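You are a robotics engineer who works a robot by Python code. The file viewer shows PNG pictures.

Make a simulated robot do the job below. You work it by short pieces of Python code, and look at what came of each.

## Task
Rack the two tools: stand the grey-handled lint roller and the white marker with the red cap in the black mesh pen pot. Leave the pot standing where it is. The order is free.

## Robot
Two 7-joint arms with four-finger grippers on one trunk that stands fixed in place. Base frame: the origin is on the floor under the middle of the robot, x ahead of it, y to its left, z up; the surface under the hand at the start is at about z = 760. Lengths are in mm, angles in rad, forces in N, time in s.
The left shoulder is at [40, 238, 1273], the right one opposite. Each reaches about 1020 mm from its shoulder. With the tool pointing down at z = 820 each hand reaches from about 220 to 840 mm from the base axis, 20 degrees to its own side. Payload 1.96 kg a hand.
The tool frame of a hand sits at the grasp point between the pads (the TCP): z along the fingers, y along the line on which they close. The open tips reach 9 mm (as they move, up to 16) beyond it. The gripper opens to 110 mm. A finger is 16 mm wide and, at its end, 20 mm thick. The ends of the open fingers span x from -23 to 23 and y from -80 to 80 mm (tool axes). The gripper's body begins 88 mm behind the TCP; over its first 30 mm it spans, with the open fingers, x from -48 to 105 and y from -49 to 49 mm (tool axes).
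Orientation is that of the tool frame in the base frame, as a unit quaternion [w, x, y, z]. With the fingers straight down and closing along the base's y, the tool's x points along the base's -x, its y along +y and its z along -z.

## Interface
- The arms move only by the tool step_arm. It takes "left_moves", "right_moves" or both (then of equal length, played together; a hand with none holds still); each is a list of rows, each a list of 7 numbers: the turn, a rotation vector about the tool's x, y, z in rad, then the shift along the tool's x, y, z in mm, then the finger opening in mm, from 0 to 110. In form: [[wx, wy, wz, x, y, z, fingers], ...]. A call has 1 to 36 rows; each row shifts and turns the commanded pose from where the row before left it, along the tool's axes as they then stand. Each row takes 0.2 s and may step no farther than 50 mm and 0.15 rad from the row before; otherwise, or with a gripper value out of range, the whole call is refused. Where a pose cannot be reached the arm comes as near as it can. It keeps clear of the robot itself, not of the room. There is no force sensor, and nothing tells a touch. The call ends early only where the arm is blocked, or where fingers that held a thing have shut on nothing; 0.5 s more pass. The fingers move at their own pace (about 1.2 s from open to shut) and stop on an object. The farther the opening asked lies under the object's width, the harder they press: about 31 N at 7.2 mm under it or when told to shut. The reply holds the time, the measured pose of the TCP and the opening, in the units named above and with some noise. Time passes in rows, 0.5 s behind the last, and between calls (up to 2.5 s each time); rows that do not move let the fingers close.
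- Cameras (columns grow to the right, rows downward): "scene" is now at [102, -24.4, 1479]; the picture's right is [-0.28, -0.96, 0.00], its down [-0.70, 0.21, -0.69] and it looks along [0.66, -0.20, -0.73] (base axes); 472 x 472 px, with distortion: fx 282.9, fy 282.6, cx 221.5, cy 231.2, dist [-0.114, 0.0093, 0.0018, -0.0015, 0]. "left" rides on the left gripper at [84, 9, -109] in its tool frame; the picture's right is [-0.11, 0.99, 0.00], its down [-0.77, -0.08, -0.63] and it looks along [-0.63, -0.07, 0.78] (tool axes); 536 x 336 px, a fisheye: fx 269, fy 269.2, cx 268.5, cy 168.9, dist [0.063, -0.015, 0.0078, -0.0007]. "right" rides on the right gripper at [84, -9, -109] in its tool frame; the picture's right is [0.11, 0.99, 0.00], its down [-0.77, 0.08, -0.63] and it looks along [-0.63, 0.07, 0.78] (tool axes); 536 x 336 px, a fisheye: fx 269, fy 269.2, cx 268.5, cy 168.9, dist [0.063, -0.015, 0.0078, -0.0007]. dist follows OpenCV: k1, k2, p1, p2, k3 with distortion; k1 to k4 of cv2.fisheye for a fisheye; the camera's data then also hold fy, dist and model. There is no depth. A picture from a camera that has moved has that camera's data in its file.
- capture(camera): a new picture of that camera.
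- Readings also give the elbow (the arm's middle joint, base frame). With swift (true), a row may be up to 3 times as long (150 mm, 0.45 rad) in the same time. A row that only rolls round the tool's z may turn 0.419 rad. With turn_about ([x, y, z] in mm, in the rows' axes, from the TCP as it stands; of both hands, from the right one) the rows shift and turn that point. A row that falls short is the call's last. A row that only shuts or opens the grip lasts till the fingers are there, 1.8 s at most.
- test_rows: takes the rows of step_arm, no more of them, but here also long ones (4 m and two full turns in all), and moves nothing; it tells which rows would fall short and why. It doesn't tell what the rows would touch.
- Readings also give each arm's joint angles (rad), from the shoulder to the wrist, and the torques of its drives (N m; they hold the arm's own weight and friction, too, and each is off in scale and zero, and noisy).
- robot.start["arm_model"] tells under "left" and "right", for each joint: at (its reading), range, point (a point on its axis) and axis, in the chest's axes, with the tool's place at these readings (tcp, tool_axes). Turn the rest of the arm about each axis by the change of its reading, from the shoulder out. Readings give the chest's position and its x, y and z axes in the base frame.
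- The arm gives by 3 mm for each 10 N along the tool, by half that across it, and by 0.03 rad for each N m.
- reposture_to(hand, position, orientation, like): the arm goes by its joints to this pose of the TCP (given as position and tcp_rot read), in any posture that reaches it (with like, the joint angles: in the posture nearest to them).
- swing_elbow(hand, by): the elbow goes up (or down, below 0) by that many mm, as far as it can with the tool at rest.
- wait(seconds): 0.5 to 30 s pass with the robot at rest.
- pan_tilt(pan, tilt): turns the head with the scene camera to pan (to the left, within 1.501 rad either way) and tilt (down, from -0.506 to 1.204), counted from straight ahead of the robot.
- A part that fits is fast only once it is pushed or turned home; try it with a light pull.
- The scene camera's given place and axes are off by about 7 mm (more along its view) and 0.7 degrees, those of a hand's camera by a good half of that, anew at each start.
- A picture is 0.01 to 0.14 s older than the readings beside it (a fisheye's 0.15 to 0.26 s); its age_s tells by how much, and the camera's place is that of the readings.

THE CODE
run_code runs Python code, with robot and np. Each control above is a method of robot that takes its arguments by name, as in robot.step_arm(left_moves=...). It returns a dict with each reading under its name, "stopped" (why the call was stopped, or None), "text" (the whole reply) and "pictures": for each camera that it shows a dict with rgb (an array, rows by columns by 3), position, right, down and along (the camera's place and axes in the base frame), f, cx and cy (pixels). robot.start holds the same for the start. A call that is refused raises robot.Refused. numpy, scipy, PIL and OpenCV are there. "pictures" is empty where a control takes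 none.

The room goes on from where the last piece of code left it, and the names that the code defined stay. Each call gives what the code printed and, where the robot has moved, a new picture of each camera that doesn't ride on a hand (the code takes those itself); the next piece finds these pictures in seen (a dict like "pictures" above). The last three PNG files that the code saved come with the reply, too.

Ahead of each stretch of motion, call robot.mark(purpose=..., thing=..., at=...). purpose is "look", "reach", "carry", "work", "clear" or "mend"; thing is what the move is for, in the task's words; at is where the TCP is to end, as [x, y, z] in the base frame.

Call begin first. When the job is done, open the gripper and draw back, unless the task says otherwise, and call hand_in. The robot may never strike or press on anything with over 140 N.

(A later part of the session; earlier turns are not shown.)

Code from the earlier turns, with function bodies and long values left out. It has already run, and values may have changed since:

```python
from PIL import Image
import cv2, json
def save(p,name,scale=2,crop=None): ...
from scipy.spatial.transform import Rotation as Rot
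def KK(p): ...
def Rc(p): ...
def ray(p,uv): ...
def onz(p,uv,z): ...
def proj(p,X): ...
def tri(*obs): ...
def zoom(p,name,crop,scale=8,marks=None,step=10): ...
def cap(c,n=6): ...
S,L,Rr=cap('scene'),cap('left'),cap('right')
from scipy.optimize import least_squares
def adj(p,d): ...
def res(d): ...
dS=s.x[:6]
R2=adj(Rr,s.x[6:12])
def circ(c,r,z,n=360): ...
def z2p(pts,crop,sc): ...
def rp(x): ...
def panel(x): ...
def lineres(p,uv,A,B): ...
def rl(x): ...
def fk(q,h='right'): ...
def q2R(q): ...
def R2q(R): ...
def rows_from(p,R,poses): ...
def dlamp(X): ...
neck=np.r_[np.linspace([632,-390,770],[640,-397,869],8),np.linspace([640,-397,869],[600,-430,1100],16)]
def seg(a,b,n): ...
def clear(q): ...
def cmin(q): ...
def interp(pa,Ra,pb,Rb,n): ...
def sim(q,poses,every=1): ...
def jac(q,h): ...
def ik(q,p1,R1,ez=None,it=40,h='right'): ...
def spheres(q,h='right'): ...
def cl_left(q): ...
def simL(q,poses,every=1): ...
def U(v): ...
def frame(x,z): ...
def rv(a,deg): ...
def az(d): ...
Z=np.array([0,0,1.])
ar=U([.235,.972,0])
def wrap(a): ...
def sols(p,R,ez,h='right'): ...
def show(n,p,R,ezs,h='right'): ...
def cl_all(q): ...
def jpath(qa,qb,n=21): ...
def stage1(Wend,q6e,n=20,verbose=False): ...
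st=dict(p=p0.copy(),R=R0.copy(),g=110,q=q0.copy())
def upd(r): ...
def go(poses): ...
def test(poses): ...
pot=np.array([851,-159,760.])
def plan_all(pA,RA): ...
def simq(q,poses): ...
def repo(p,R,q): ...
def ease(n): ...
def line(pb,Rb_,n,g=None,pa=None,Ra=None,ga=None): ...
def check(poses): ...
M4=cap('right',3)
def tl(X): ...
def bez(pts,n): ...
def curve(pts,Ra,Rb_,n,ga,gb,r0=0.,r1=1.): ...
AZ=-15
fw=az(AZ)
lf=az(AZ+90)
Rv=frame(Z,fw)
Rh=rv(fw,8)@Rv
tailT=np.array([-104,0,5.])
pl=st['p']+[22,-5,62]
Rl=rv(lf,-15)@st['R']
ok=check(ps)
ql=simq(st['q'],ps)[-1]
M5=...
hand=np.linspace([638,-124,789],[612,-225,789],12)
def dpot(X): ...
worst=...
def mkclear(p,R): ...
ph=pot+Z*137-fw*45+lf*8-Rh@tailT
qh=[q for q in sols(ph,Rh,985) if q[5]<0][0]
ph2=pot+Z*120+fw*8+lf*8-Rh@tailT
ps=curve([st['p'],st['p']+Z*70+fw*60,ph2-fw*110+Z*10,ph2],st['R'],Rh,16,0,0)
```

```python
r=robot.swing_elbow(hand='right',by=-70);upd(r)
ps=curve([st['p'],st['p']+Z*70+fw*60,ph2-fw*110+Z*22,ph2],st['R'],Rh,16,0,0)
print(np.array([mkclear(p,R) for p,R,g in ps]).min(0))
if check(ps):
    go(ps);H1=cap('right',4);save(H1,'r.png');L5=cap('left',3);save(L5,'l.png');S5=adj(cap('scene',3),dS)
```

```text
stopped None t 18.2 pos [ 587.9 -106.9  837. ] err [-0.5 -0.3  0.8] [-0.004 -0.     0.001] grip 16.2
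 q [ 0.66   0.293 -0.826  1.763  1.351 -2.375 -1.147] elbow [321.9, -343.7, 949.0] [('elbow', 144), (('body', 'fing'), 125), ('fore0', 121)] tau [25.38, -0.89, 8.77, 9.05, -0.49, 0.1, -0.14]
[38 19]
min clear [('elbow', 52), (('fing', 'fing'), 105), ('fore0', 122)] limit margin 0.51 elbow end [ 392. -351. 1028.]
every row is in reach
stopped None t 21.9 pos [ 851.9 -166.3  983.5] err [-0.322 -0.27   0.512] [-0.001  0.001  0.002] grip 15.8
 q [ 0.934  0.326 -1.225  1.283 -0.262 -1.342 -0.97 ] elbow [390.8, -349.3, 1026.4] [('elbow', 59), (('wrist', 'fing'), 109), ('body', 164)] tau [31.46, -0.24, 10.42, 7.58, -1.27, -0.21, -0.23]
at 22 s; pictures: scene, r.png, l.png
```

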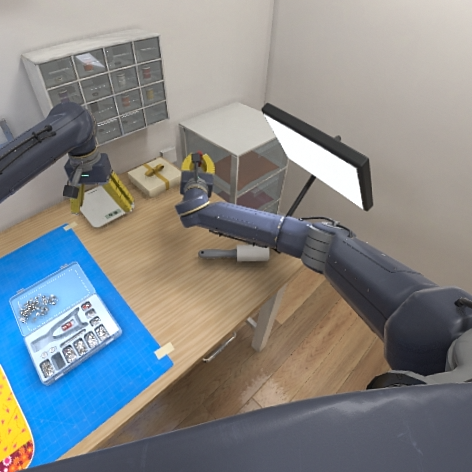

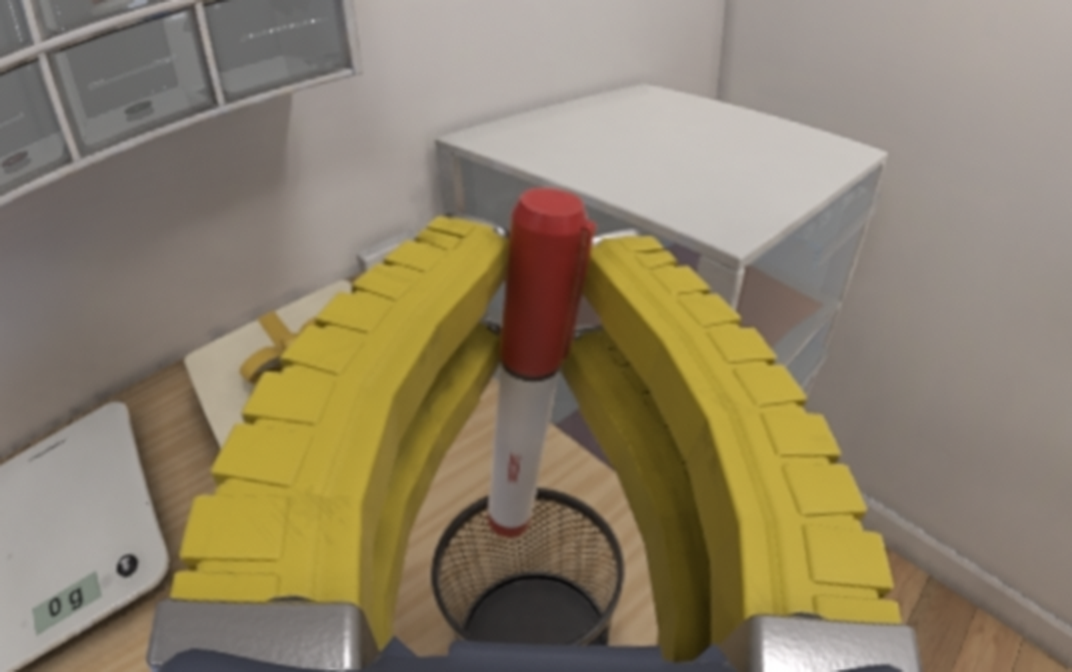

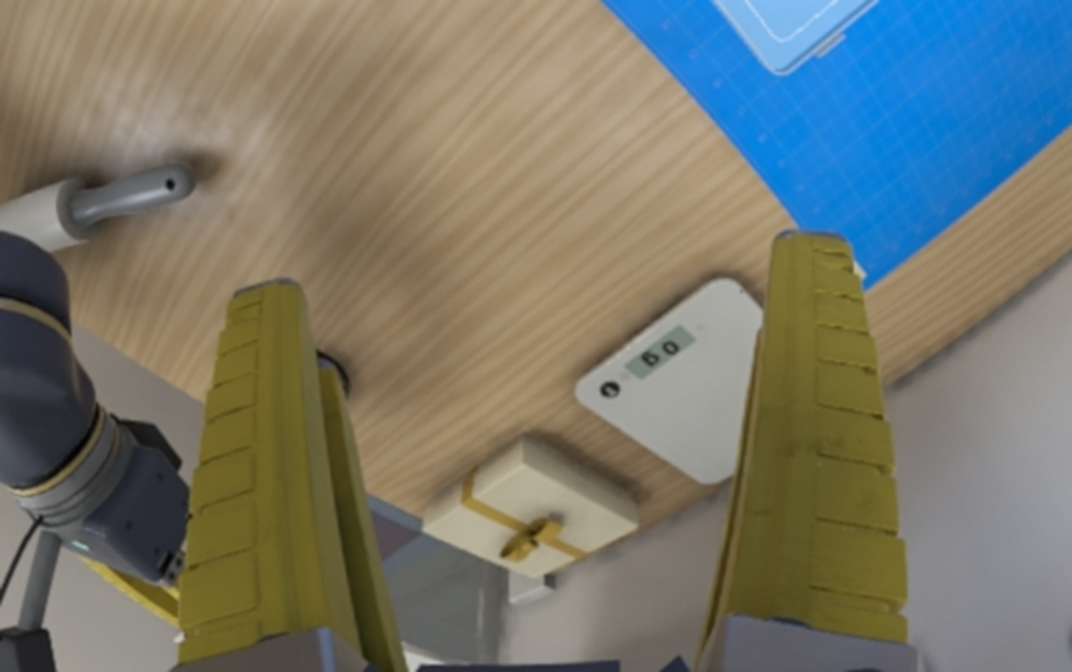

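```python
from scipy.ndimage import map_coordinates
def rimpts(p,c,r,z,angs,w=7):
    g=p['rgb'].astype(float).mean(2);out=[];c2=proj(p,[*c[:2],z])[0]
    for a in angs:
        u=proj(p,[c[0]+r*np.cos(np.radians(a)),c[1]+r*np.sin(np.radians(a)),z])[0];d=U(u-c2);t=np.linspace(-w,w,57)
        v=map_coordinates(g,[u[1]+t*d[1],u[0]+t*d[0]],order=1);m=np.clip(v.min()+18-v,0,None);out.append(u+d*(m@t)/m.sum())
    return np.array(out)
pts=rimpts(H1,pot,39,854,[AZ+a for a in (40,55,70,85,100,115,130,-10,-25,-40,-55,-70,-85,-100)])
for z in (850,854,858,862):
    X=np.array([onz(H1,u,z) for u in pts]);f=least_squares(lambda x:np.linalg.norm(X[:,:2]-x[:2],axis=1)-x[2],[851,-159,39]);print(z,f.x,np.abs(f.fun).max())
zoom(H1,'r.png',(200,225,330,336),8,marks=np.r_[proj(H1,circ(pot,39,854,60)),proj(H1,circ(pot,38,765,60))])
```

```text
850 [ 856.793 -157.252   39.382] 3.620057073047221
854 [ 854.759 -156.936   38.656] 3.5533577828384324
858 [ 852.725 -156.62    37.931] 3.48665882225842
862 [ 850.691 -156.304   37.205] 3.4199601616165083
at 22 s; pictures: r.png
```

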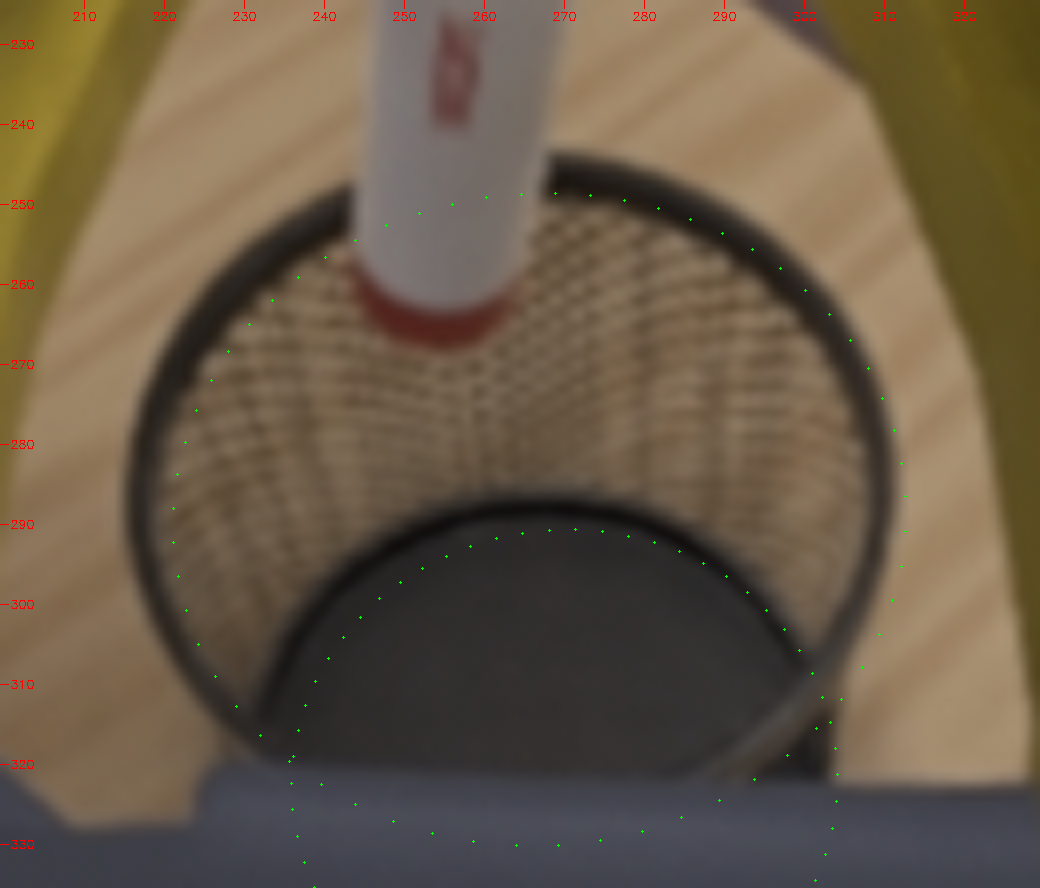

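```python
pot=np.array([854,-157,760.])
Ri=rv(fw,11)@Rv;pi_=pot+Z*27.5+fw*16+lf*17-Ri@tailT;print(pi_)
ps=line(pi_,Ri,8)
if check(ps):
    robot.mark(purpose='carry',thing='white marker with the red cap',at=pi_.tolist())
    go(ps);H2=cap('right',4);zoom(H2,'r.png',(130,80,410,336),4,step=20,marks=np.r_[proj(H2,circ(pot,38.6,855,60)),proj(H2,circ(pot,38,765,60))])
```

```text
[ 863.889 -162.594  889.589]
min clear [('elbow', 63), (('wrist', 'fing'), 110), ('body', 68)] limit margin 0.62 elbow end [ 387. -303. 1004.]
every row is in reach
stopped None t 23.8 pos [ 865.4 -161.4  892.9] err [1.511 1.194 3.311] [0.001 0.    0.001] grip 15.9
 q [ 0.897  0.216 -1.295  0.965 -0.449 -1.211 -0.714] elbow [387.4, -302.8, 1008.6] [('elbow', 109), (('wrist', 'fing'), 131), ('body', 71)] tau [31.29, -1.17, 9.37, 7.1, -1.15, -0.57, -0.2]
at 24 s; pictures: scene, r.png
```

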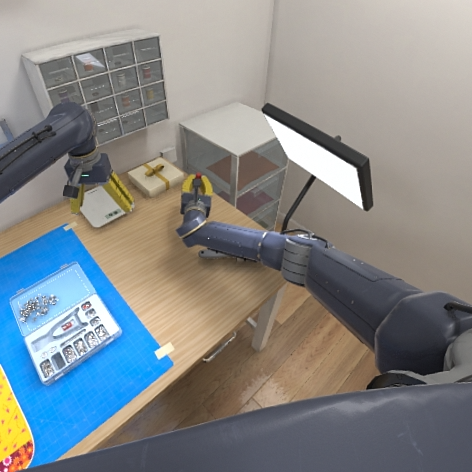

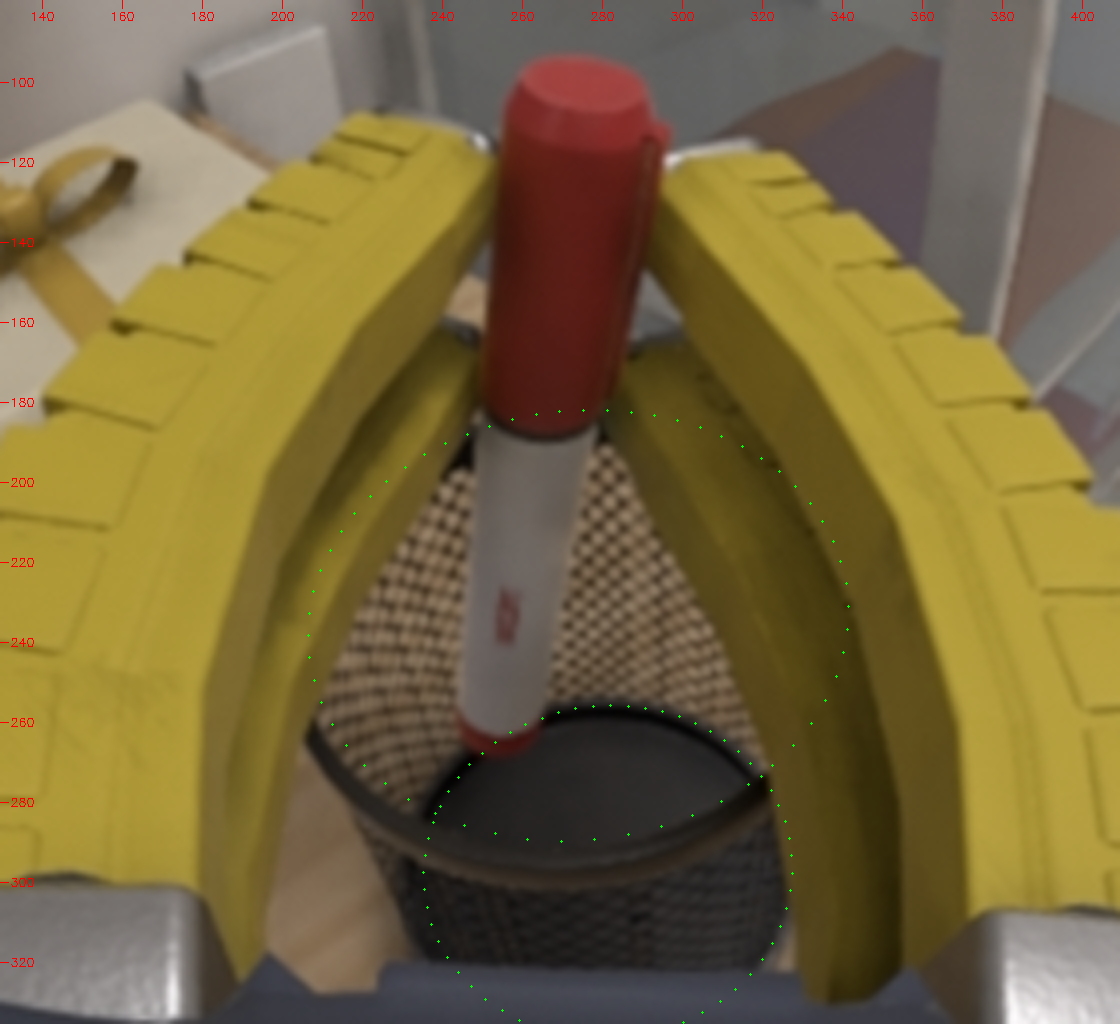

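```python
r1=z2p([(140,490),(165,360),(240,265),(335,205),(570,172),(700,210),(810,300),(872,420),(878,520),(842,635),(780,715),(160,610),(215,700),(265,748)],(200,225),8)
r2=z2p([(312,735),(350,790),(420,840),(500,862),(580,863),(660,845),(730,812),(765,785),(462,455),(602,432)],(130,80),4)
b1=z2p([(262,700),(300,615),(400,535),(540,500),(680,535),(770,610),(800,660)],(200,225),8)
b2=z2p([(425,810),(455,765),(560,710),(620,702),(700,722),(760,770)],(130,80),4)
def rp(x):
    o=[]
    for p,pts,z,r in [(H1,r1,x[2],x[3]),(H2,r2,x[2],x[3]),(H1,b1,x[4],x[3]-.5),(H2,b2,x[4],x[3]-.5)]:
        o+=[np.linalg.norm(onz(p,u,z)[:2]-x[:2])-r for u in pts]
    return o
f=least_squares(rp,[852,-159,855,38,765]);print(f.x,f.fun.round(1))
```

```text
[ 861.517 -156.972  840.53    42.464  748.96 ] [-0.9  0.5  0.6  0.4 -0.   0.4  0.2  0.5  0.4  0.3  0.1 -0.9 -0.9 -0.7  1.1  1.   0.9  0.3 -0.2 -0.6 -0.5 -0.6 -0.5 -0.8 -0.3  0.1 -0.7 -0.6 -0.7
 -0.4 -0.2  0.7  0.7 -0.6  0.3  0.7  0.8]
at 24 s; pictures: none, as the robot has not moved
```

```python
H3=cap('right',4);print(H2['position'],H3['position'])
zoom(H3,'r.png',(130,80,410,336),4,step=20)
for zb in (761,765):
    f=least_squares(lambda x:rp([*x,zb]),[852,-159,855,38]);print(f.x,f.fun.round(1))
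```

```text
[ 758.8 -139.6  975.7] [ 758.8 -139.6  975.7]
[ 856.589 -156.243  848.254   40.756] [-0.5  1.2  1.6  1.6  1.2  1.4  0.9  0.7  0.4  0.  -0.4 -0.9 -1.2 -1.2  0.8  1.   1.   0.5  0.  -0.3 -0.4 -0.5 -2.1 -2.5  0.   0.6 -0.   0.1 -0.1
  0.   0.1  0.  -0.1 -1.6 -0.8 -0.4 -0.1]
[ 854.953 -156.001  850.821   40.19 ] [-0.4  1.5  2.   2.   1.6  1.7  1.1  0.8  0.3 -0.1 -0.6 -0.9 -1.3 -1.3  0.7  0.9  1.   0.6  0.1 -0.3 -0.3 -0.5 -2.6 -3.   0.1  0.7  0.2  0.3  0.1
  0.1  0.2 -0.2 -0.4 -2.  -1.2 -0.7 -0.3]
at 24 s; pictures: r.png
```

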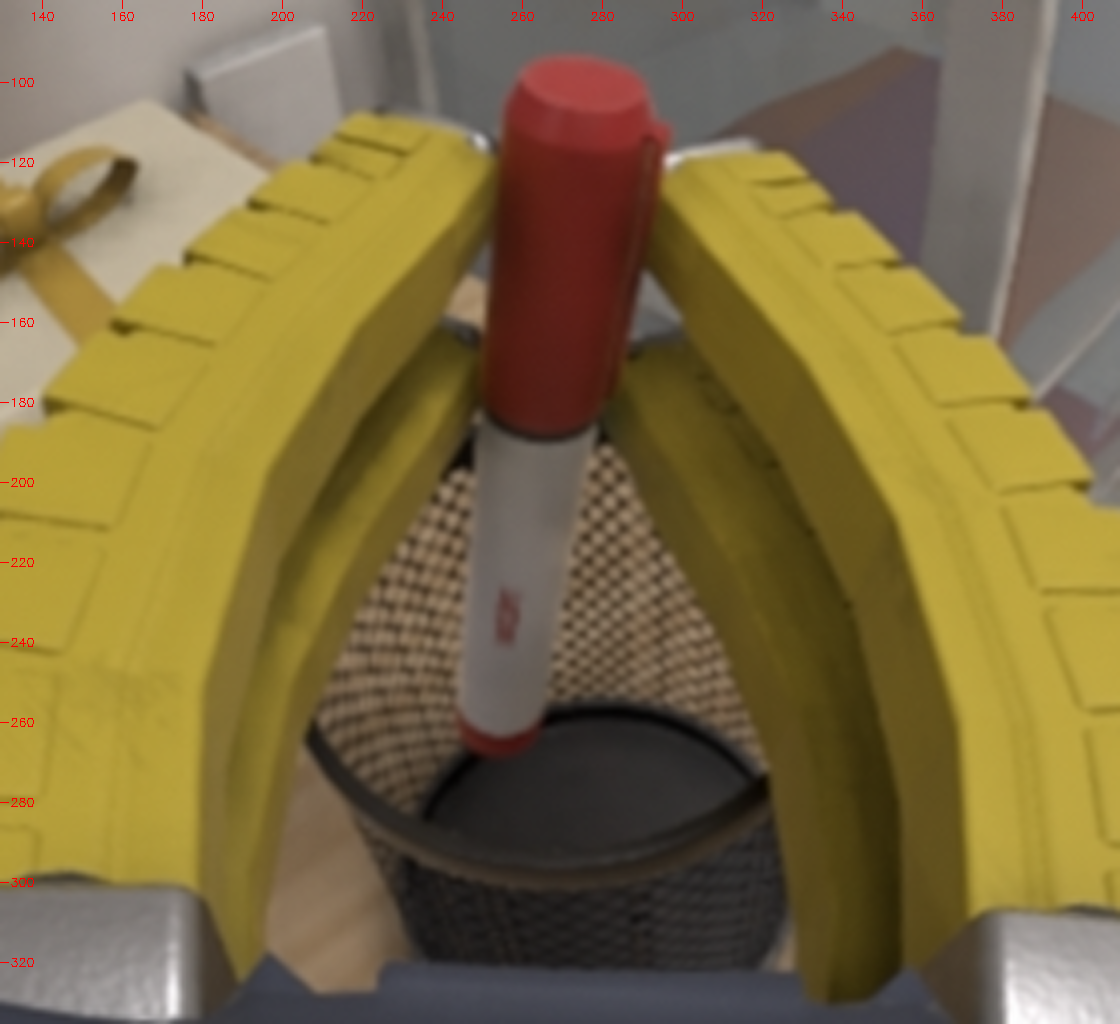

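```python
pot=np.array([854,-156.5,760.])
p1=st['p']-Z*4
pret=p1+Z*65-fw*55
ps=[(p1,Ri,0),(p1,Ri,92)]+curve([p1,p1+Z*35-fw*5,pret],Ri,rv(lf,8)@rv(fw,6)@Ri,5,92,92)
if check(ps):
    robot.mark(purpose='clear',thing='white marker with the red cap',at=pret.tolist())
    go(ps);H4=cap('right',4);zoom(H4,'r.png',(130,80,410,336),4,step=20,marks=np.r_[proj(H4,circ(pot,39.3,853,60)),proj(H4,circ(pot,39,765,60))])
```

```text
min clear [('elbow', 85), (('wrist', 'fing'), 106), ('body', 64)] limit margin 0.62 elbow end [ 368. -351.  996.]
every row is in reach
stopped None t 26.5 pos [ 812.4 -148.4  952.4] err [ 1.637 -0.041  1.811] [-0.001 -0.    -0.004] grip 92.5
 q [ 0.848  0.325 -1.15   1.415 -0.124 -1.429 -0.939] elbow [369.6, -350.6, 998.9] [('elbow', 83), (('wrist', 'fing'), 105), ('body', 144)] tau [29.5, -1.35, 10.2, 8.0, -1.39, 0.0, -0.15]
at 26 s; pictures: scene, r.png
```

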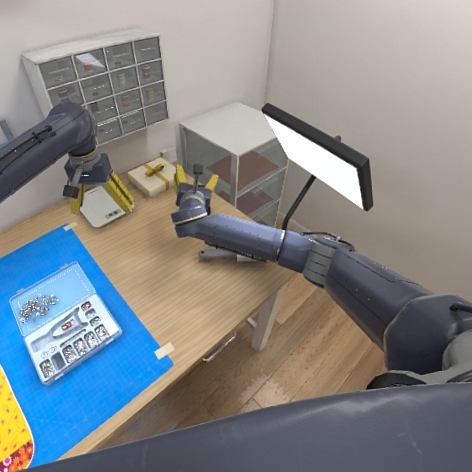

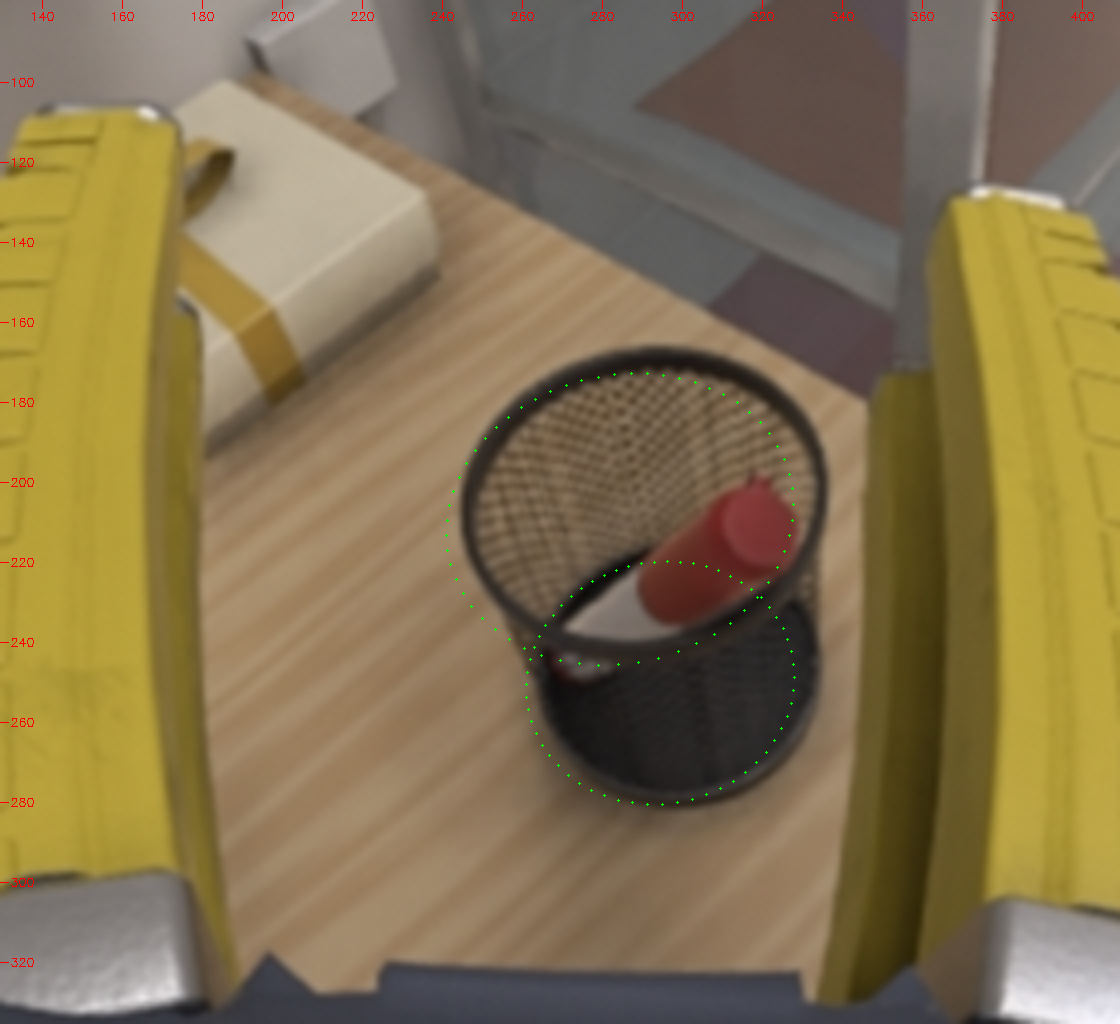

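```python
pr=np.array([602,-266,783.]);Rr_g=frame(-ar,-Z+np.cross(ar,Z)*np.tan(np.radians(3)))
ppre=pr+Z*82+ar*12
head=np.linspace([612,-225,788],[588,-325,788],12)
def fingers(p,R,g): return np.concatenate([seg(p+R@[x,s*30,-88],p+R@[x,s*(g/2+11),3],6) for x in (-14,14) for s in (-1,1)])
for ez in (1005,990):
    qr=[q for q in sols(ppre,Rr_g,ez) if q[5]<0][0];print(qr,jpath(st['q'],qr))
    print('down',simq(qr,interp(ppre,Rr_g,pr,Rr_g,4))[-1])
qr=[q for q in sols(ppre,Rr_g,995) if q[5]<0][0]
for s in np.linspace(0,1,13):
    q=st['q']+(qr-st['q'])*s;p,R,_,_=fk(q);F=fingers(p,R,92)
    print(p.round(),round(np.linalg.norm(F[:,None]-head[None],axis=2).min()-43),round(np.linalg.norm(F[:,None]-neck[None],axis=2).min()-23),round(np.linalg.norm(F-[825,-190,885],axis=1).min()-25),round(dpot(F).min()-15),cl_all(q))
```

```text
[ 0.752  0.545 -0.734  1.667  1.729 -2.362  0.247] (32, 63, 16)
down [ 0.613  0.489 -0.651  1.556  1.46  -2.179 -0.006]
[ 0.713  0.505 -0.653  1.667  1.734 -2.452  0.265] (47, 61, 16)
down [ 0.574  0.438 -0.555  1.556  1.433 -2.258 -0.02 ]
[ 813. -148.  951.] 160 236 21 56 [('elbow', 83), (('wrist', 'fing'), 105), ('body', 144)]
[ 805. -173.  933.] 142 207 25 50 [('elbow', 80), (('wrist', 'fing'), 115), ('body', 138)]
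[ 794. -194.  915.] 123 179 38 59 [('elbow', 78), (('wrist', 'fing'), 125), ('body', 133)]
[ 780. -211.  898.] 102 155 14 45 [('elbow', 76), (('wrist', 'fing'), 137), ('body', 129)]
[ 763. -224.  883.] 80 136 3 35 [('elbow', 74), (('wrist', 'fing'), 150), ('body', 128)]
[ 745. -234.  870.] 58 120 13 37 [('elbow', 73), (('wrist', 'fing'), 163), ('body', 128)]
[ 725. -241.  860.] 34 110 33 49 [('elbow', 72), (('wrist', 'fing'), 177), ('body', 131)]
[ 704. -246.  853.] 14 106 54 65 [('elbow', 71), (('wrist', 'fing'), 192), ('body', 135)]
[ 684. -249.  850.] -1 107 75 84 [('cam', 65), (('wrist', 'fing'), 207), ('body', 142)]
[ 663. -251.  849.] -4 113 95 103 [('cam', 56), (('wrist', 'fing'), 223), ('body', 150)]
[ 643. -252.  852.] 8 112 114 122 [('cam', 50), (('body', 'fing'), 233), ('body', 159)]
[ 623. -253.  857.] 27 101 132 140 [('cam', 47), (('body', 'fing'), 242), ('body', 170)]
[ 605. -254.  865.] 48 94 150 158 [('fore0', 43), (('body', 'fing'), 252), ('fore0', 171)]
at 26 s; pictures: none, as the robot has not moved
```

```python
def fclear(p,R,g=92):
    F=fingers(p,R,g);return [round(np.linalg.norm(F[:,None]-head[None],axis=2).min()-43),round(np.linalg.norm(F[:,None]-neck[None],axis=2).min()-23),round(np.linalg.norm(F-[825,-190,885],axis=1).min()-25)]
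w=Rot.from_matrix(st['R'].T@Rr_g).as_rotvec()
for fr,pp in [(.35,[705,-200,935]),(.5,[680,-215,920]),(.65,[655,-230,905])]:
    Rmid=st['R']@Rot.from_rotvec(w*fr).as_matrix();ps=line(np.array(pp,float),Rmid,10);qs=simq(st['q'],ps)
    js=[qs[-1]+(qr-qs[-1])*s for s in np.linspace(0,1,15)]
    print(fr,qs[-1].round(2),fk(qs[-1])[2][3].round(),np.min([fclear(p,R) for p,R,g in ps],0),np.min([fclear(*fk(q)[:2]) for q in js],0),min(cmin(q)[1] for q in list(qs)+js))
print('all rows')
for ez in (999,1030):
  for name,Rm_ in [('roll first',rv(fw,45)@st['R']),('pitch first',rv(lf,50)@st['R'])]:
    pm_=np.array([700,-200,925.]);ps=line(pm_,Rm_,8)+line(ppre-Z*15,Rr_g,12,pa=pm_,Ra=Rm_);qs=simq(ik(st['q'],st['p'],st['R'],ez),ps)
    print(ez,name,qs[-1].round(2),fk(qs[-1])[2][3].round(),min(cmin(q)[1] for q in qs))
```

```text
0.35 [ 0.59  0.23 -0.67  1.75  0.33 -2.01 -0.87] [ 305. -321.  927.] [ 80 139  26] [10 94 69] 43
0.5 [ 0.54  0.12 -0.45  1.77  0.47 -2.21 -0.81] [ 292. -279.  910.] [ 57 127  27] [21 94 79] 43
0.65 [ 0.51 -0.   -0.22  1.77  0.59 -2.41 -0.74] [ 285. -229.  903.] [ 45 124  28] [34 94 85] 43
all rows
999 roll first [ 0.55 -0.17  0.24  1.65  1.18 -3.07 -0.13] [ 298. -173.  918.] 46
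999 pitch first [ 0.61  0.37 -0.44  1.65  1.69 -2.66  0.26] [ 303. -385.  947.] 46
1030 roll first [ 0.59  0.34 -0.39  1.65  1.69 -2.73  0.27] [ 301. -372.  940.] 47
1030 pitch first [ 0.8   0.59 -0.86  1.65  1.68 -2.19  0.19] [ 328. -465. 1022.] 7
at 26 s; pictures: none, as the robot has not moved
```

```python
def slerp(A,B,s): return A@Rot.from_rotvec(Rot.from_matrix(A.T@B).as_rotvec()*s).as_matrix()
def rbez(Rs,s):
    Rs=list(Rs)
    while len(Rs)>1: Rs=[slerp(a,b,s) for a,b in zip(Rs[:-1],Rs[1:])]
    return Rs[0]
def curve2(pts,Rs,n,g): return [(p,rbez(Rs,s),g) for p,s in zip(bez(pts,n),ease(n))]
ppre=pr+Z*66+ar*8;best=None
for th in (55,60,65,70,75,80,85):
    ps=curve2([st['p'],[720,-160,935],ppre+[10,20,55],ppre],[st['R'],rv(lf,th)@st['R'],Rr_g],22,92);qs=simq(st['q'],ps);e=fk(qs[-1])[2][3]
    print(th,qs[-1].round(2),qs[:,5].min().round(2),e.round(),min(cmin(q)[1] for q in qs),np.min([fclear(p,R) for p,R,g in ps],0),np.linalg.norm(np.array(rows_from(st['p'],st['R'],ps))[:,:3],axis=1).max().round(3))
    if best is None or abs(e[2]-975)<best[0]: best=(abs(e[2]-975),ps,qs)
ps=best[1]
if best[0]<12 and best[2][:,5].min()>-2.75 and check(ps):
    robot.mark(purpose='reach',thing='grey-handled lint roller',at=pr.tolist())
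    go(ps);G1=cap('right',4);save(G1,'r.png');S6=adj(cap('scene',6),dS);L6=cap('left',3)
    zoom(S6,'s.png',(175,170,225,226),18,step=5,marks=np.r_[proj(S6,circ([851,-159],39,853.7,40))])
```

```text
55 [ 0.56 -0.19  0.27  1.65  1.04 -2.96 -0.27] -2.97 [ 298. -165.  920.] 44 [36 89 26] 0.109
60 [ 0.56 -0.18  0.26  1.65  1.09 -3.   -0.22] -3.02 [ 298. -169.  919.] 43 [36 89 26] 0.108
65 [ 0.55 -0.17  0.25  1.65  1.16 -3.04 -0.16] -3.09 [ 297. -173.  917.] 42 [36 89 26] 0.106
70 [ 0.55 -0.16  0.24  1.65  1.22 -3.1  -0.1 ] -3.2 [ 297. -177.  916.] 41 [36 89 26] 0.104
75 [ 0.57  0.29 -0.31  1.65  1.7  -2.83  0.29] -3.1 [ 296. -355.  930.] 40 [36 89 26] 0.106
80 [ 0.57  0.3  -0.33  1.65  1.7  -2.8   0.28] -2.99 [ 297. -361.  932.] 38 [36 89 26] 0.11
85 [ 0.59  0.34 -0.38  1.65  1.69 -2.72  0.26] -2.9 [ 299. -374.  939.] 37 [36 89 26] 0.115
at 26 s; pictures: none, as the robot has not moved
```

```python
ppre=pr+Z*80+ar*10
qr=[q for q in sols(ppre,Rr_g,985) if q[5]<0][0]
Rmid=slerp(rv(lf,50)@st['R'],slerp(st['R'],Rr_g,.6),.6)
ps=line(np.array([670,-210,915.]),Rmid,11);qs=simq(st['q'],ps);js=[qs[-1]+(qr-qs[-1])*s for s in np.linspace(0,1,15)]
c=np.min([fclear(p,R) for p,R,g in ps]+[fclear(*fk(q)[:2]) for q in js],0)
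print(qs[-1].round(2),qr,fk(qs[-1])[2][3].round(),c,min(cmin(q)[1] for q in list(qs)+js))
if c.min()>20 and check(ps):
    robot.mark(purpose='reach',thing='grey-handled lint roller',at=pr.tolist())
    r=go(ps)
    if not r['stopped'] and np.abs(st['q']-qs[-1]).max()<.12:
        repo(ppre,Rr_g,qr)
    G1=cap('right',4);save(G1,'r.png');S6=adj(cap('scene',6),dS);L6=cap('left',3)
    zoom(S6,'s.png',(175,170,225,226),18,step=5,marks=np.r_[proj(S6,circ([851,-159],39,853.7,40))])
```

```text
[ 0.57  0.16 -0.43  1.79  0.76 -2.34 -0.9 ] [ 0.698  0.496 -0.628  1.666  1.729 -2.472  0.261] [ 301. -295.  919.] [29 91 26] 45
min clear [('elbow', 87), (('body', 'fing'), 108), ('fore0', 95)] limit margin 0.53 elbow end [ 301. -295.  919.]
every row is in reach
stopped None t 29.1 pos [ 669.8 -210.1  915. ] err [-0.2 -0.1  0. ] [ 0.005  0.    -0.004] grip 92.5
 q [ 0.564  0.162 -0.428  1.791  0.761 -2.33  -0.906] elbow [300.4, -293.7, 917.1] [('cam', 90), (('body', 'fing'), 168), ('fore0', 94)] tau [25.01, -1.61, 5.38, 9.35, -0.72, 0.17, -0.13]
stopped None t 31.1 pos [ 604.1 -255.5  862.2] err [-0.25  0.78 -0.8 ] [0.    0.001 0.005] grip 92.5
 q [ 0.731  0.532 -0.698  1.669  1.726 -2.395  0.253] elbow [320.7, -445.8, 995.5] [('fore0', 39), (('body', 'fing'), 254), ('fore0', 174)] tau [26.52, 4.74, 9.91, 7.43, -0.07, 0.35, -0.24]
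 wanted [ 0.698  0.496 -0.628  1.666  1.729 -2.472  0.261]
at 31 s; pictures: scene, r.png, s.png
```

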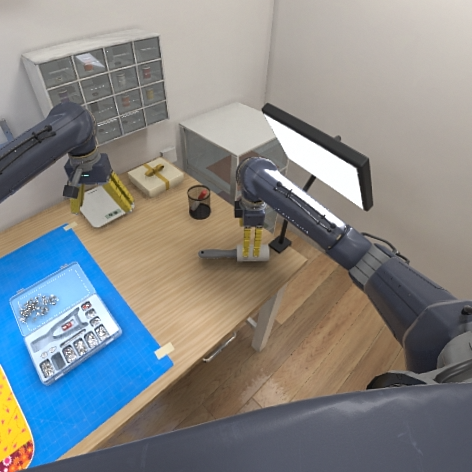

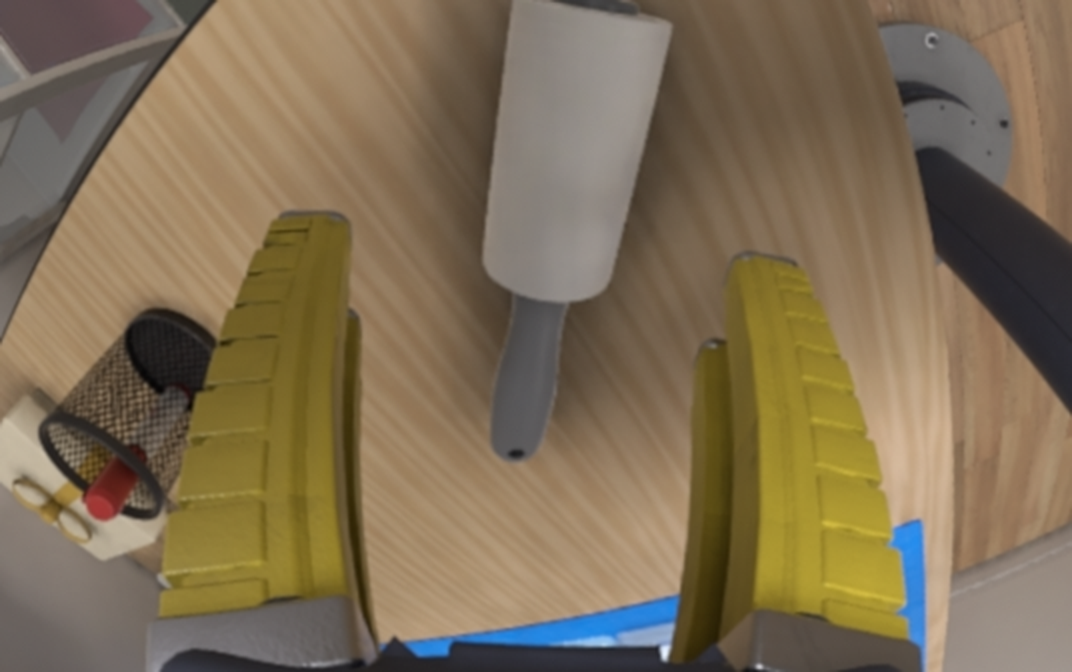

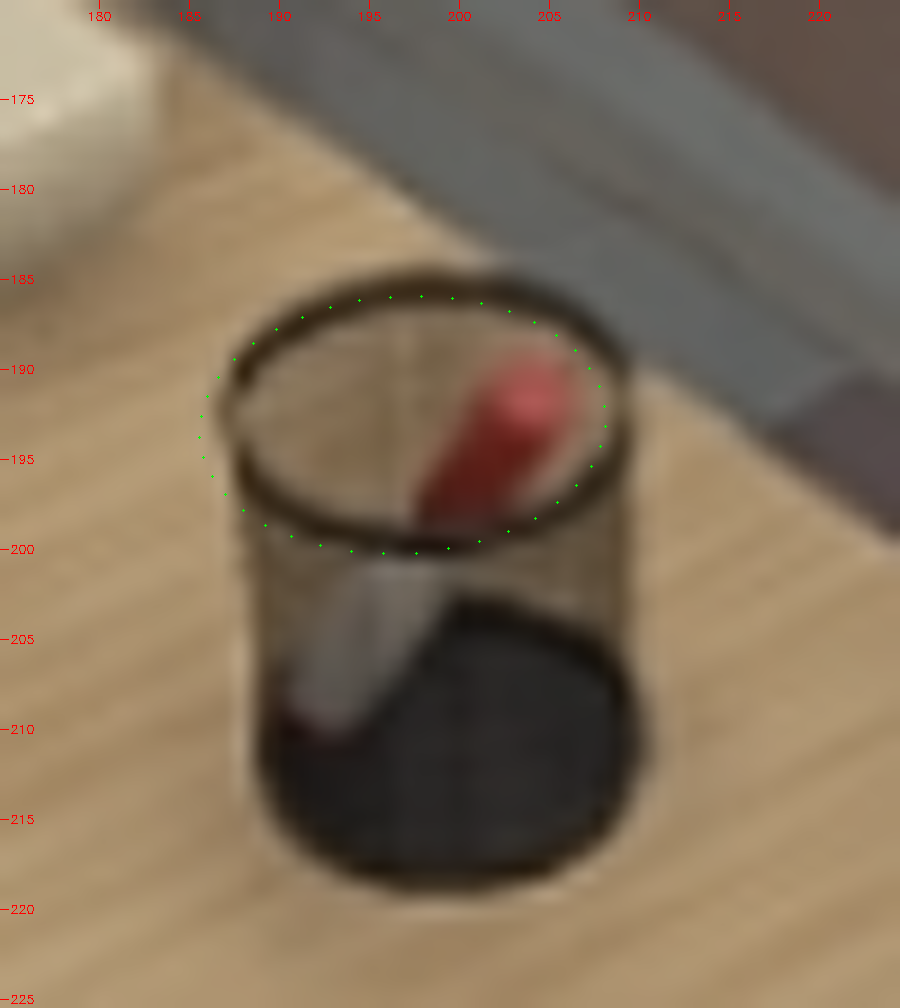

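```python
zoom(G1,'r.png',(5,145,125,270),8);zoom(G1,'r2.png',(225,0,350,240),5)
print('top',tri((S6,(204,191.8)),(H4,(319,210.5)),(G1,(50,252))),tri((H4,(319,210.5)),(G1,(50,252))))
print('tail',tri((S6,(192.5,208.5)),(H4,(274,244)),(G1,(90,197))),onz(H4,(274,244),768))
r4=z2p([(465,510),(490,435),(560,378),(660,356),(750,380),(805,430),(822,490),(800,565),(740,620),(640,648),(560,638),(495,595)],(130,80),4)
b4=z2p([(550,725),(590,780),(670,808),(760,780),(810,715),(820,660)],(130,80),4)
for z in (850,853,856):
    X=np.array([onz(H4,u,z) for u in r4]);f=least_squares(lambda x:np.linalg.norm(X[:,:2]-x[:2],axis=1)-x[2],[851,-159,39]);print(z,f.x,np.abs(f.fun).max())
X=np.array([onz(H4,u,761) for u in b4]);f=least_squares(lambda x:np.linalg.norm(X[:,:2]-x[:2],axis=1)-40.3,[851,-159]);print(f.x,f.fun)
print('hole',tri((G1,(257.5,226)),(M5,(279,53.5)),(M4,(299.5,16)),(L6,(84.7,91.7))))
zoom(M5,'m5.png',(245,15,536,145),4,step=20)
```

```text
top (array([ 824.339, -179.118,  875.6  ]), [0.6, 1.6, 2.1]) (array([ 824.175, -179.431,  875.964]), [1.9, 1.9])
tail (array([ 874.4  , -140.399,  759.655]), [4.0, 4.8, 2.3]) [ 867.091 -136.311  768.   ]
850 [ 858.513 -163.135   41.167] 0.6046210994232837
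853 [ 856.365 -162.769   40.55 ] 0.5955698874751079
856 [ 854.216 -162.403   39.934] 0.5865186743825532
[ 853.645 -162.454] [ 0.131  0.214  0.273 -0.303 -0.488  0.897]
hole (array([ 638.72 , -122.222,  794.842]), [0.7, 2.7, 2.1, 0.1])
at 31 s; pictures: r.png, r2.png, m5.png
```

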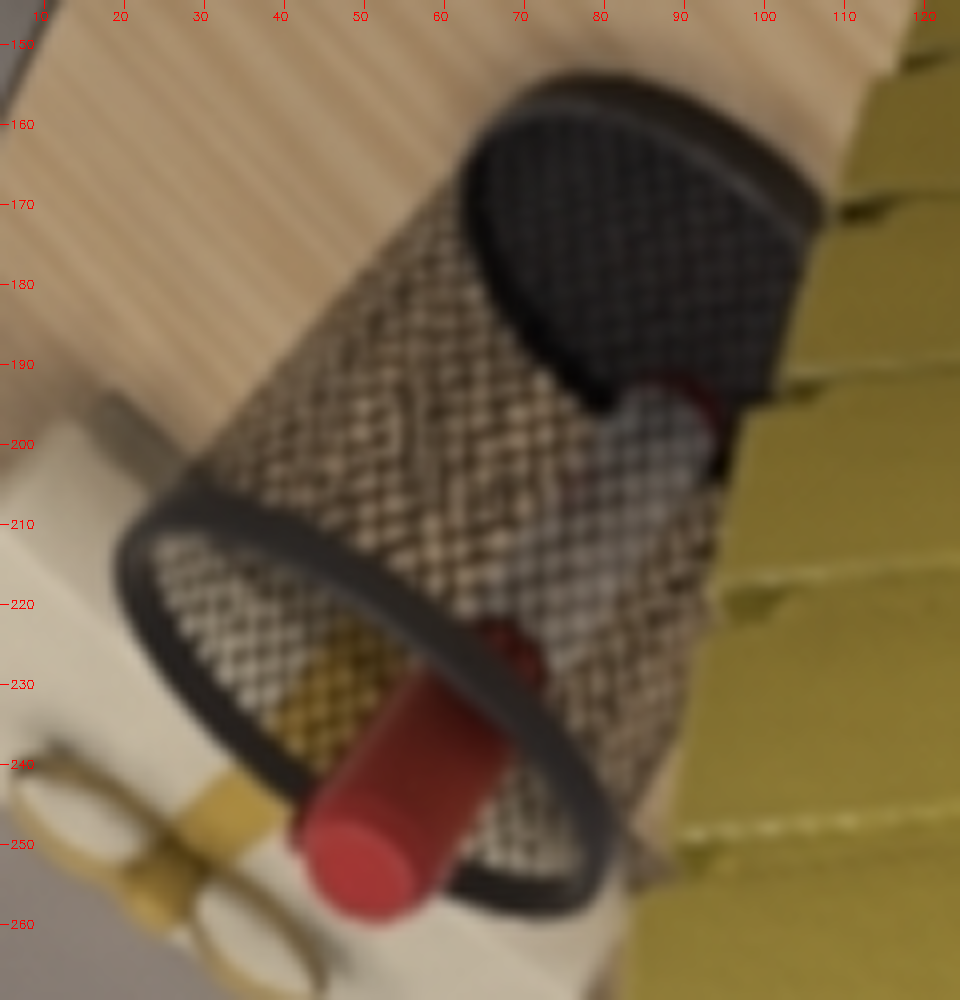

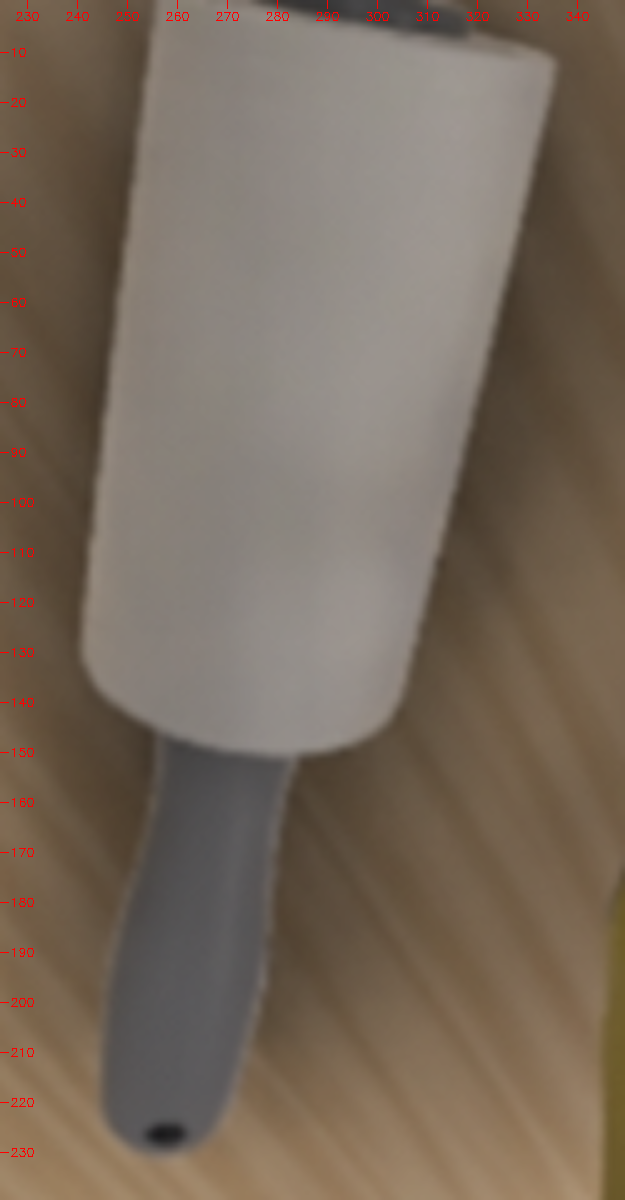

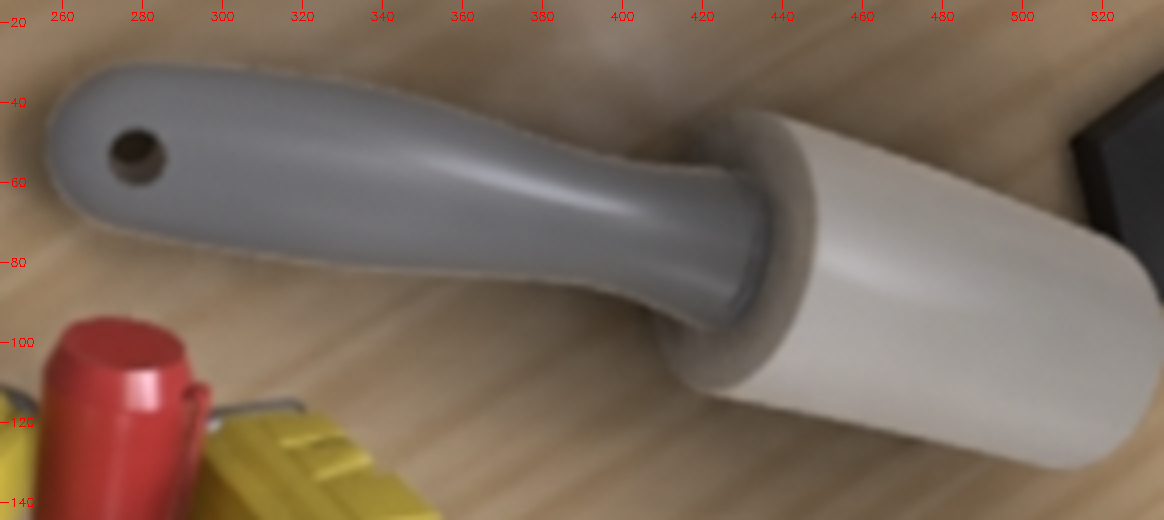

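```python
sil=[(G1,z2p([(152,20),(130,200),(105,420),(82,630),(553,80),(505,280),(455,490),(408,680)],(225,0),5)),(M5,z2p([(800,120),(940,170),(1090,228),(740,398),(900,433),(1040,465)],(245,15),4)),(R2,[(255,108.5),(252,138.5),(310,114.3),(307,143.8)])]
def rl(x):
    A=np.array([x[0],-225,x[1]]);B=np.array([x[2],-325,x[1]]);a=U(B-A);o=[]
    for p,pts in sil:
        for u in pts:
            c,d=ray(p,u);n=U(np.cross(d,a));o.append(abs((c-A)@n)-x[3])
    return o+[(x[1]-x[3]-760)*.7]
f=least_squares(rl,[612,788,588,28]);print(f.x,f.fun.round(1))
A=np.array([f.x[0],-225,f.x[1]]);ar=U(A-[f.x[2],-325,f.x[1]]);zc=f.x[1];rad=f.x[3];nr=np.cross(Z,ar);print(ar)
def sa(X): return np.array([(X-A)@ar,(X-A)@nr]).round(1)
print('handle end',sa(onz(M5,(256.3,51),zc)),sa(onz(M4,(257.5,8),zc)),sa(onz(R2,(373,136),zc)),sa(onz(G1,(256.5,230.5),zc+5)))
print('head begin',sa(onz(G1,(275,150),zc+rad)),sa(onz(M5,(445,85),zc+rad)),'head end',sa(onz(G1,(335.5,12),zc)),sa(onz(G1,(298,5),zc+rad)))
for u,v1,v2 in [(140,63,233),(260,68,258),(380,87,272),(500,127,279),(600,157,288),(700,168,325)]:
    a,b=z2p([(u,v1),(u,v2)],(245,15),4);print(sa(onz(M5,a,zc)),sa(onz(M5,b,zc)))
print(sa(onz(G1,(245.5,198),zc)),sa(onz(G1,(276.5,200),zc)))
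```

```text
[613.424 789.403 585.586  25.834] [-4.1 -4.  -3.9 -3.5  3.7  3.5  3.5  3.6  4.3  5.   6.8 -4.2 -5.  -6.4 -0.4 -0.2  0.9 -1.4  2.5]
[0.268 0.963 0.   ]
handle end [120.2   0.7] [119.    5.2] [117.2   5. ] [113.5   3.5]
head begin [-7.   5.8] [ 1.9 -1.4] head end [-103.4   29.8] [-104.9    3.9]
[107.6 -14. ] [104.   12.5]
[ 89.  -16.2] [84.3 13.8]
[ 69.4 -16.8] [64.  12.8]
[ 48.1 -14.6] [42.9 10.2]
[ 29.1 -13.8] [23.9  8.1]
[  9.3 -16.7] [ 1.9 10.4]
[ 71.6 -12.2] [68.5 17.9]
at 31 s; pictures: none, as the robot has not moved
```

```python
def strip(ps,crop,sc,name):
    Image.fromarray(np.concatenate([cv2.resize(p['rgb'][crop[1]:crop[3],crop[0]:crop[2]],None,fx=sc,fy=sc,interpolation=cv2.INTER_CUBIC) for p in ps],1)).save(name)
strip([L,L5,L6],(0,70,110,140),4,'l.png');strip([S,S6],(190,235,280,272),7,'s.png')
print(G1['age_s'],M5['age_s'])
sil0=sil;sil=[sil0[0],sil0[2]];f=least_squares(rl,[612,788,588,28]);print(f.x,f.fun.round(1))
sil=[sil0[0]];f=least_squares(rl,[612,788,588,28]);print(f.x,f.fun.round(1))
```

```text
0.256 0.256
[610.084 791.038 582.493  25.677] [-1.1 -1.  -0.8 -0.3  0.6  0.3  0.3  0.3 -2.2  1.6 -1.1  0.6  3.8]
[609.58  786.17  581.299  26.169] [-0.1 -0.1 -0.   0.2 -0.  -0.2  0.   0.2  0. ]
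at 31 s; pictures: l.png, s.png
```

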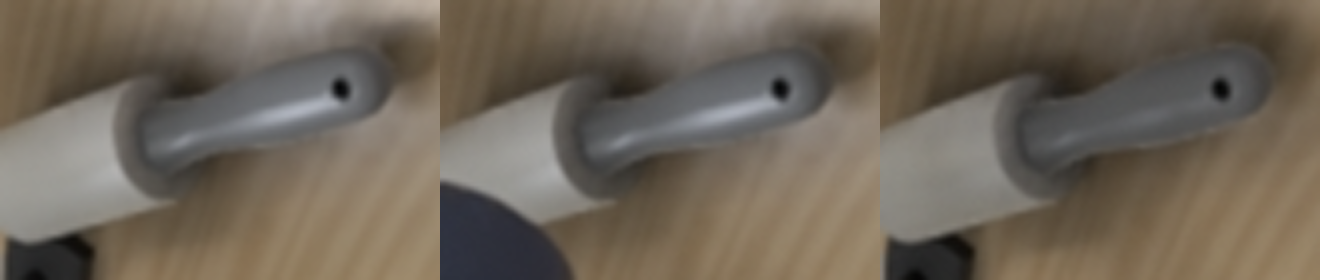

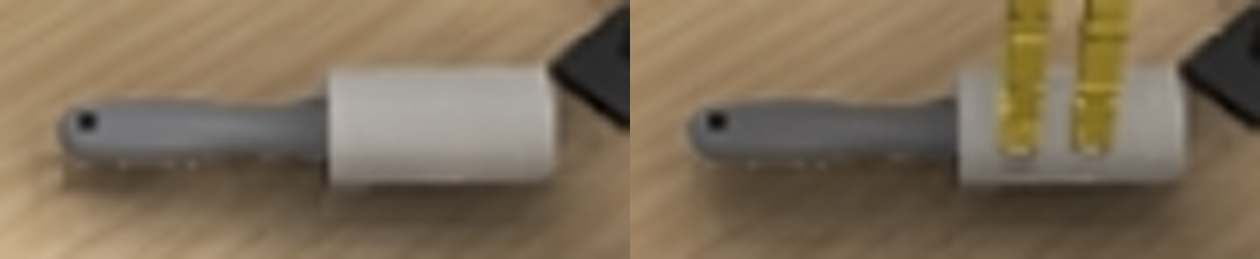

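```python
ar=U([.261,.965,0]);Rr_g=frame(-ar,-Z+np.cross(ar,Z)*np.tan(np.radians(2)));pr=np.array([599.5,-265.5,782])
ps=line(pr,Rr_g,6,g=80)
if check(ps):
    robot.mark(purpose='reach',thing='grey-handled lint roller',at=pr.tolist())
    r=go(ps+[(pr,Rr_g,80)]);G2=cap('right',3);save(G2,'r.png')
```

```text
min clear [('cam', 43), (('body', 'fing'), 257), ('body', 99)] limit margin 0.48 elbow end [ 290. -422.  956.]
every row is in reach
stopped None t 33.1 pos [ 598.7 -266.2  781.6] err [-0.8 -0.7 -0.4] [ 0.004 -0.001  0.004] grip 80.1
 q [ 0.604  0.48  -0.632  1.557  1.473 -2.208  0.031] elbow [289.6, -426.3, 956.8] [('cam', 45), (('wrist', 'fing'), 271), ('body', 99)] tau [24.78, 5.74, 9.01, 8.74, -0.12, 0.29, -0.19]
at 33 s; pictures: scene, r.png
```

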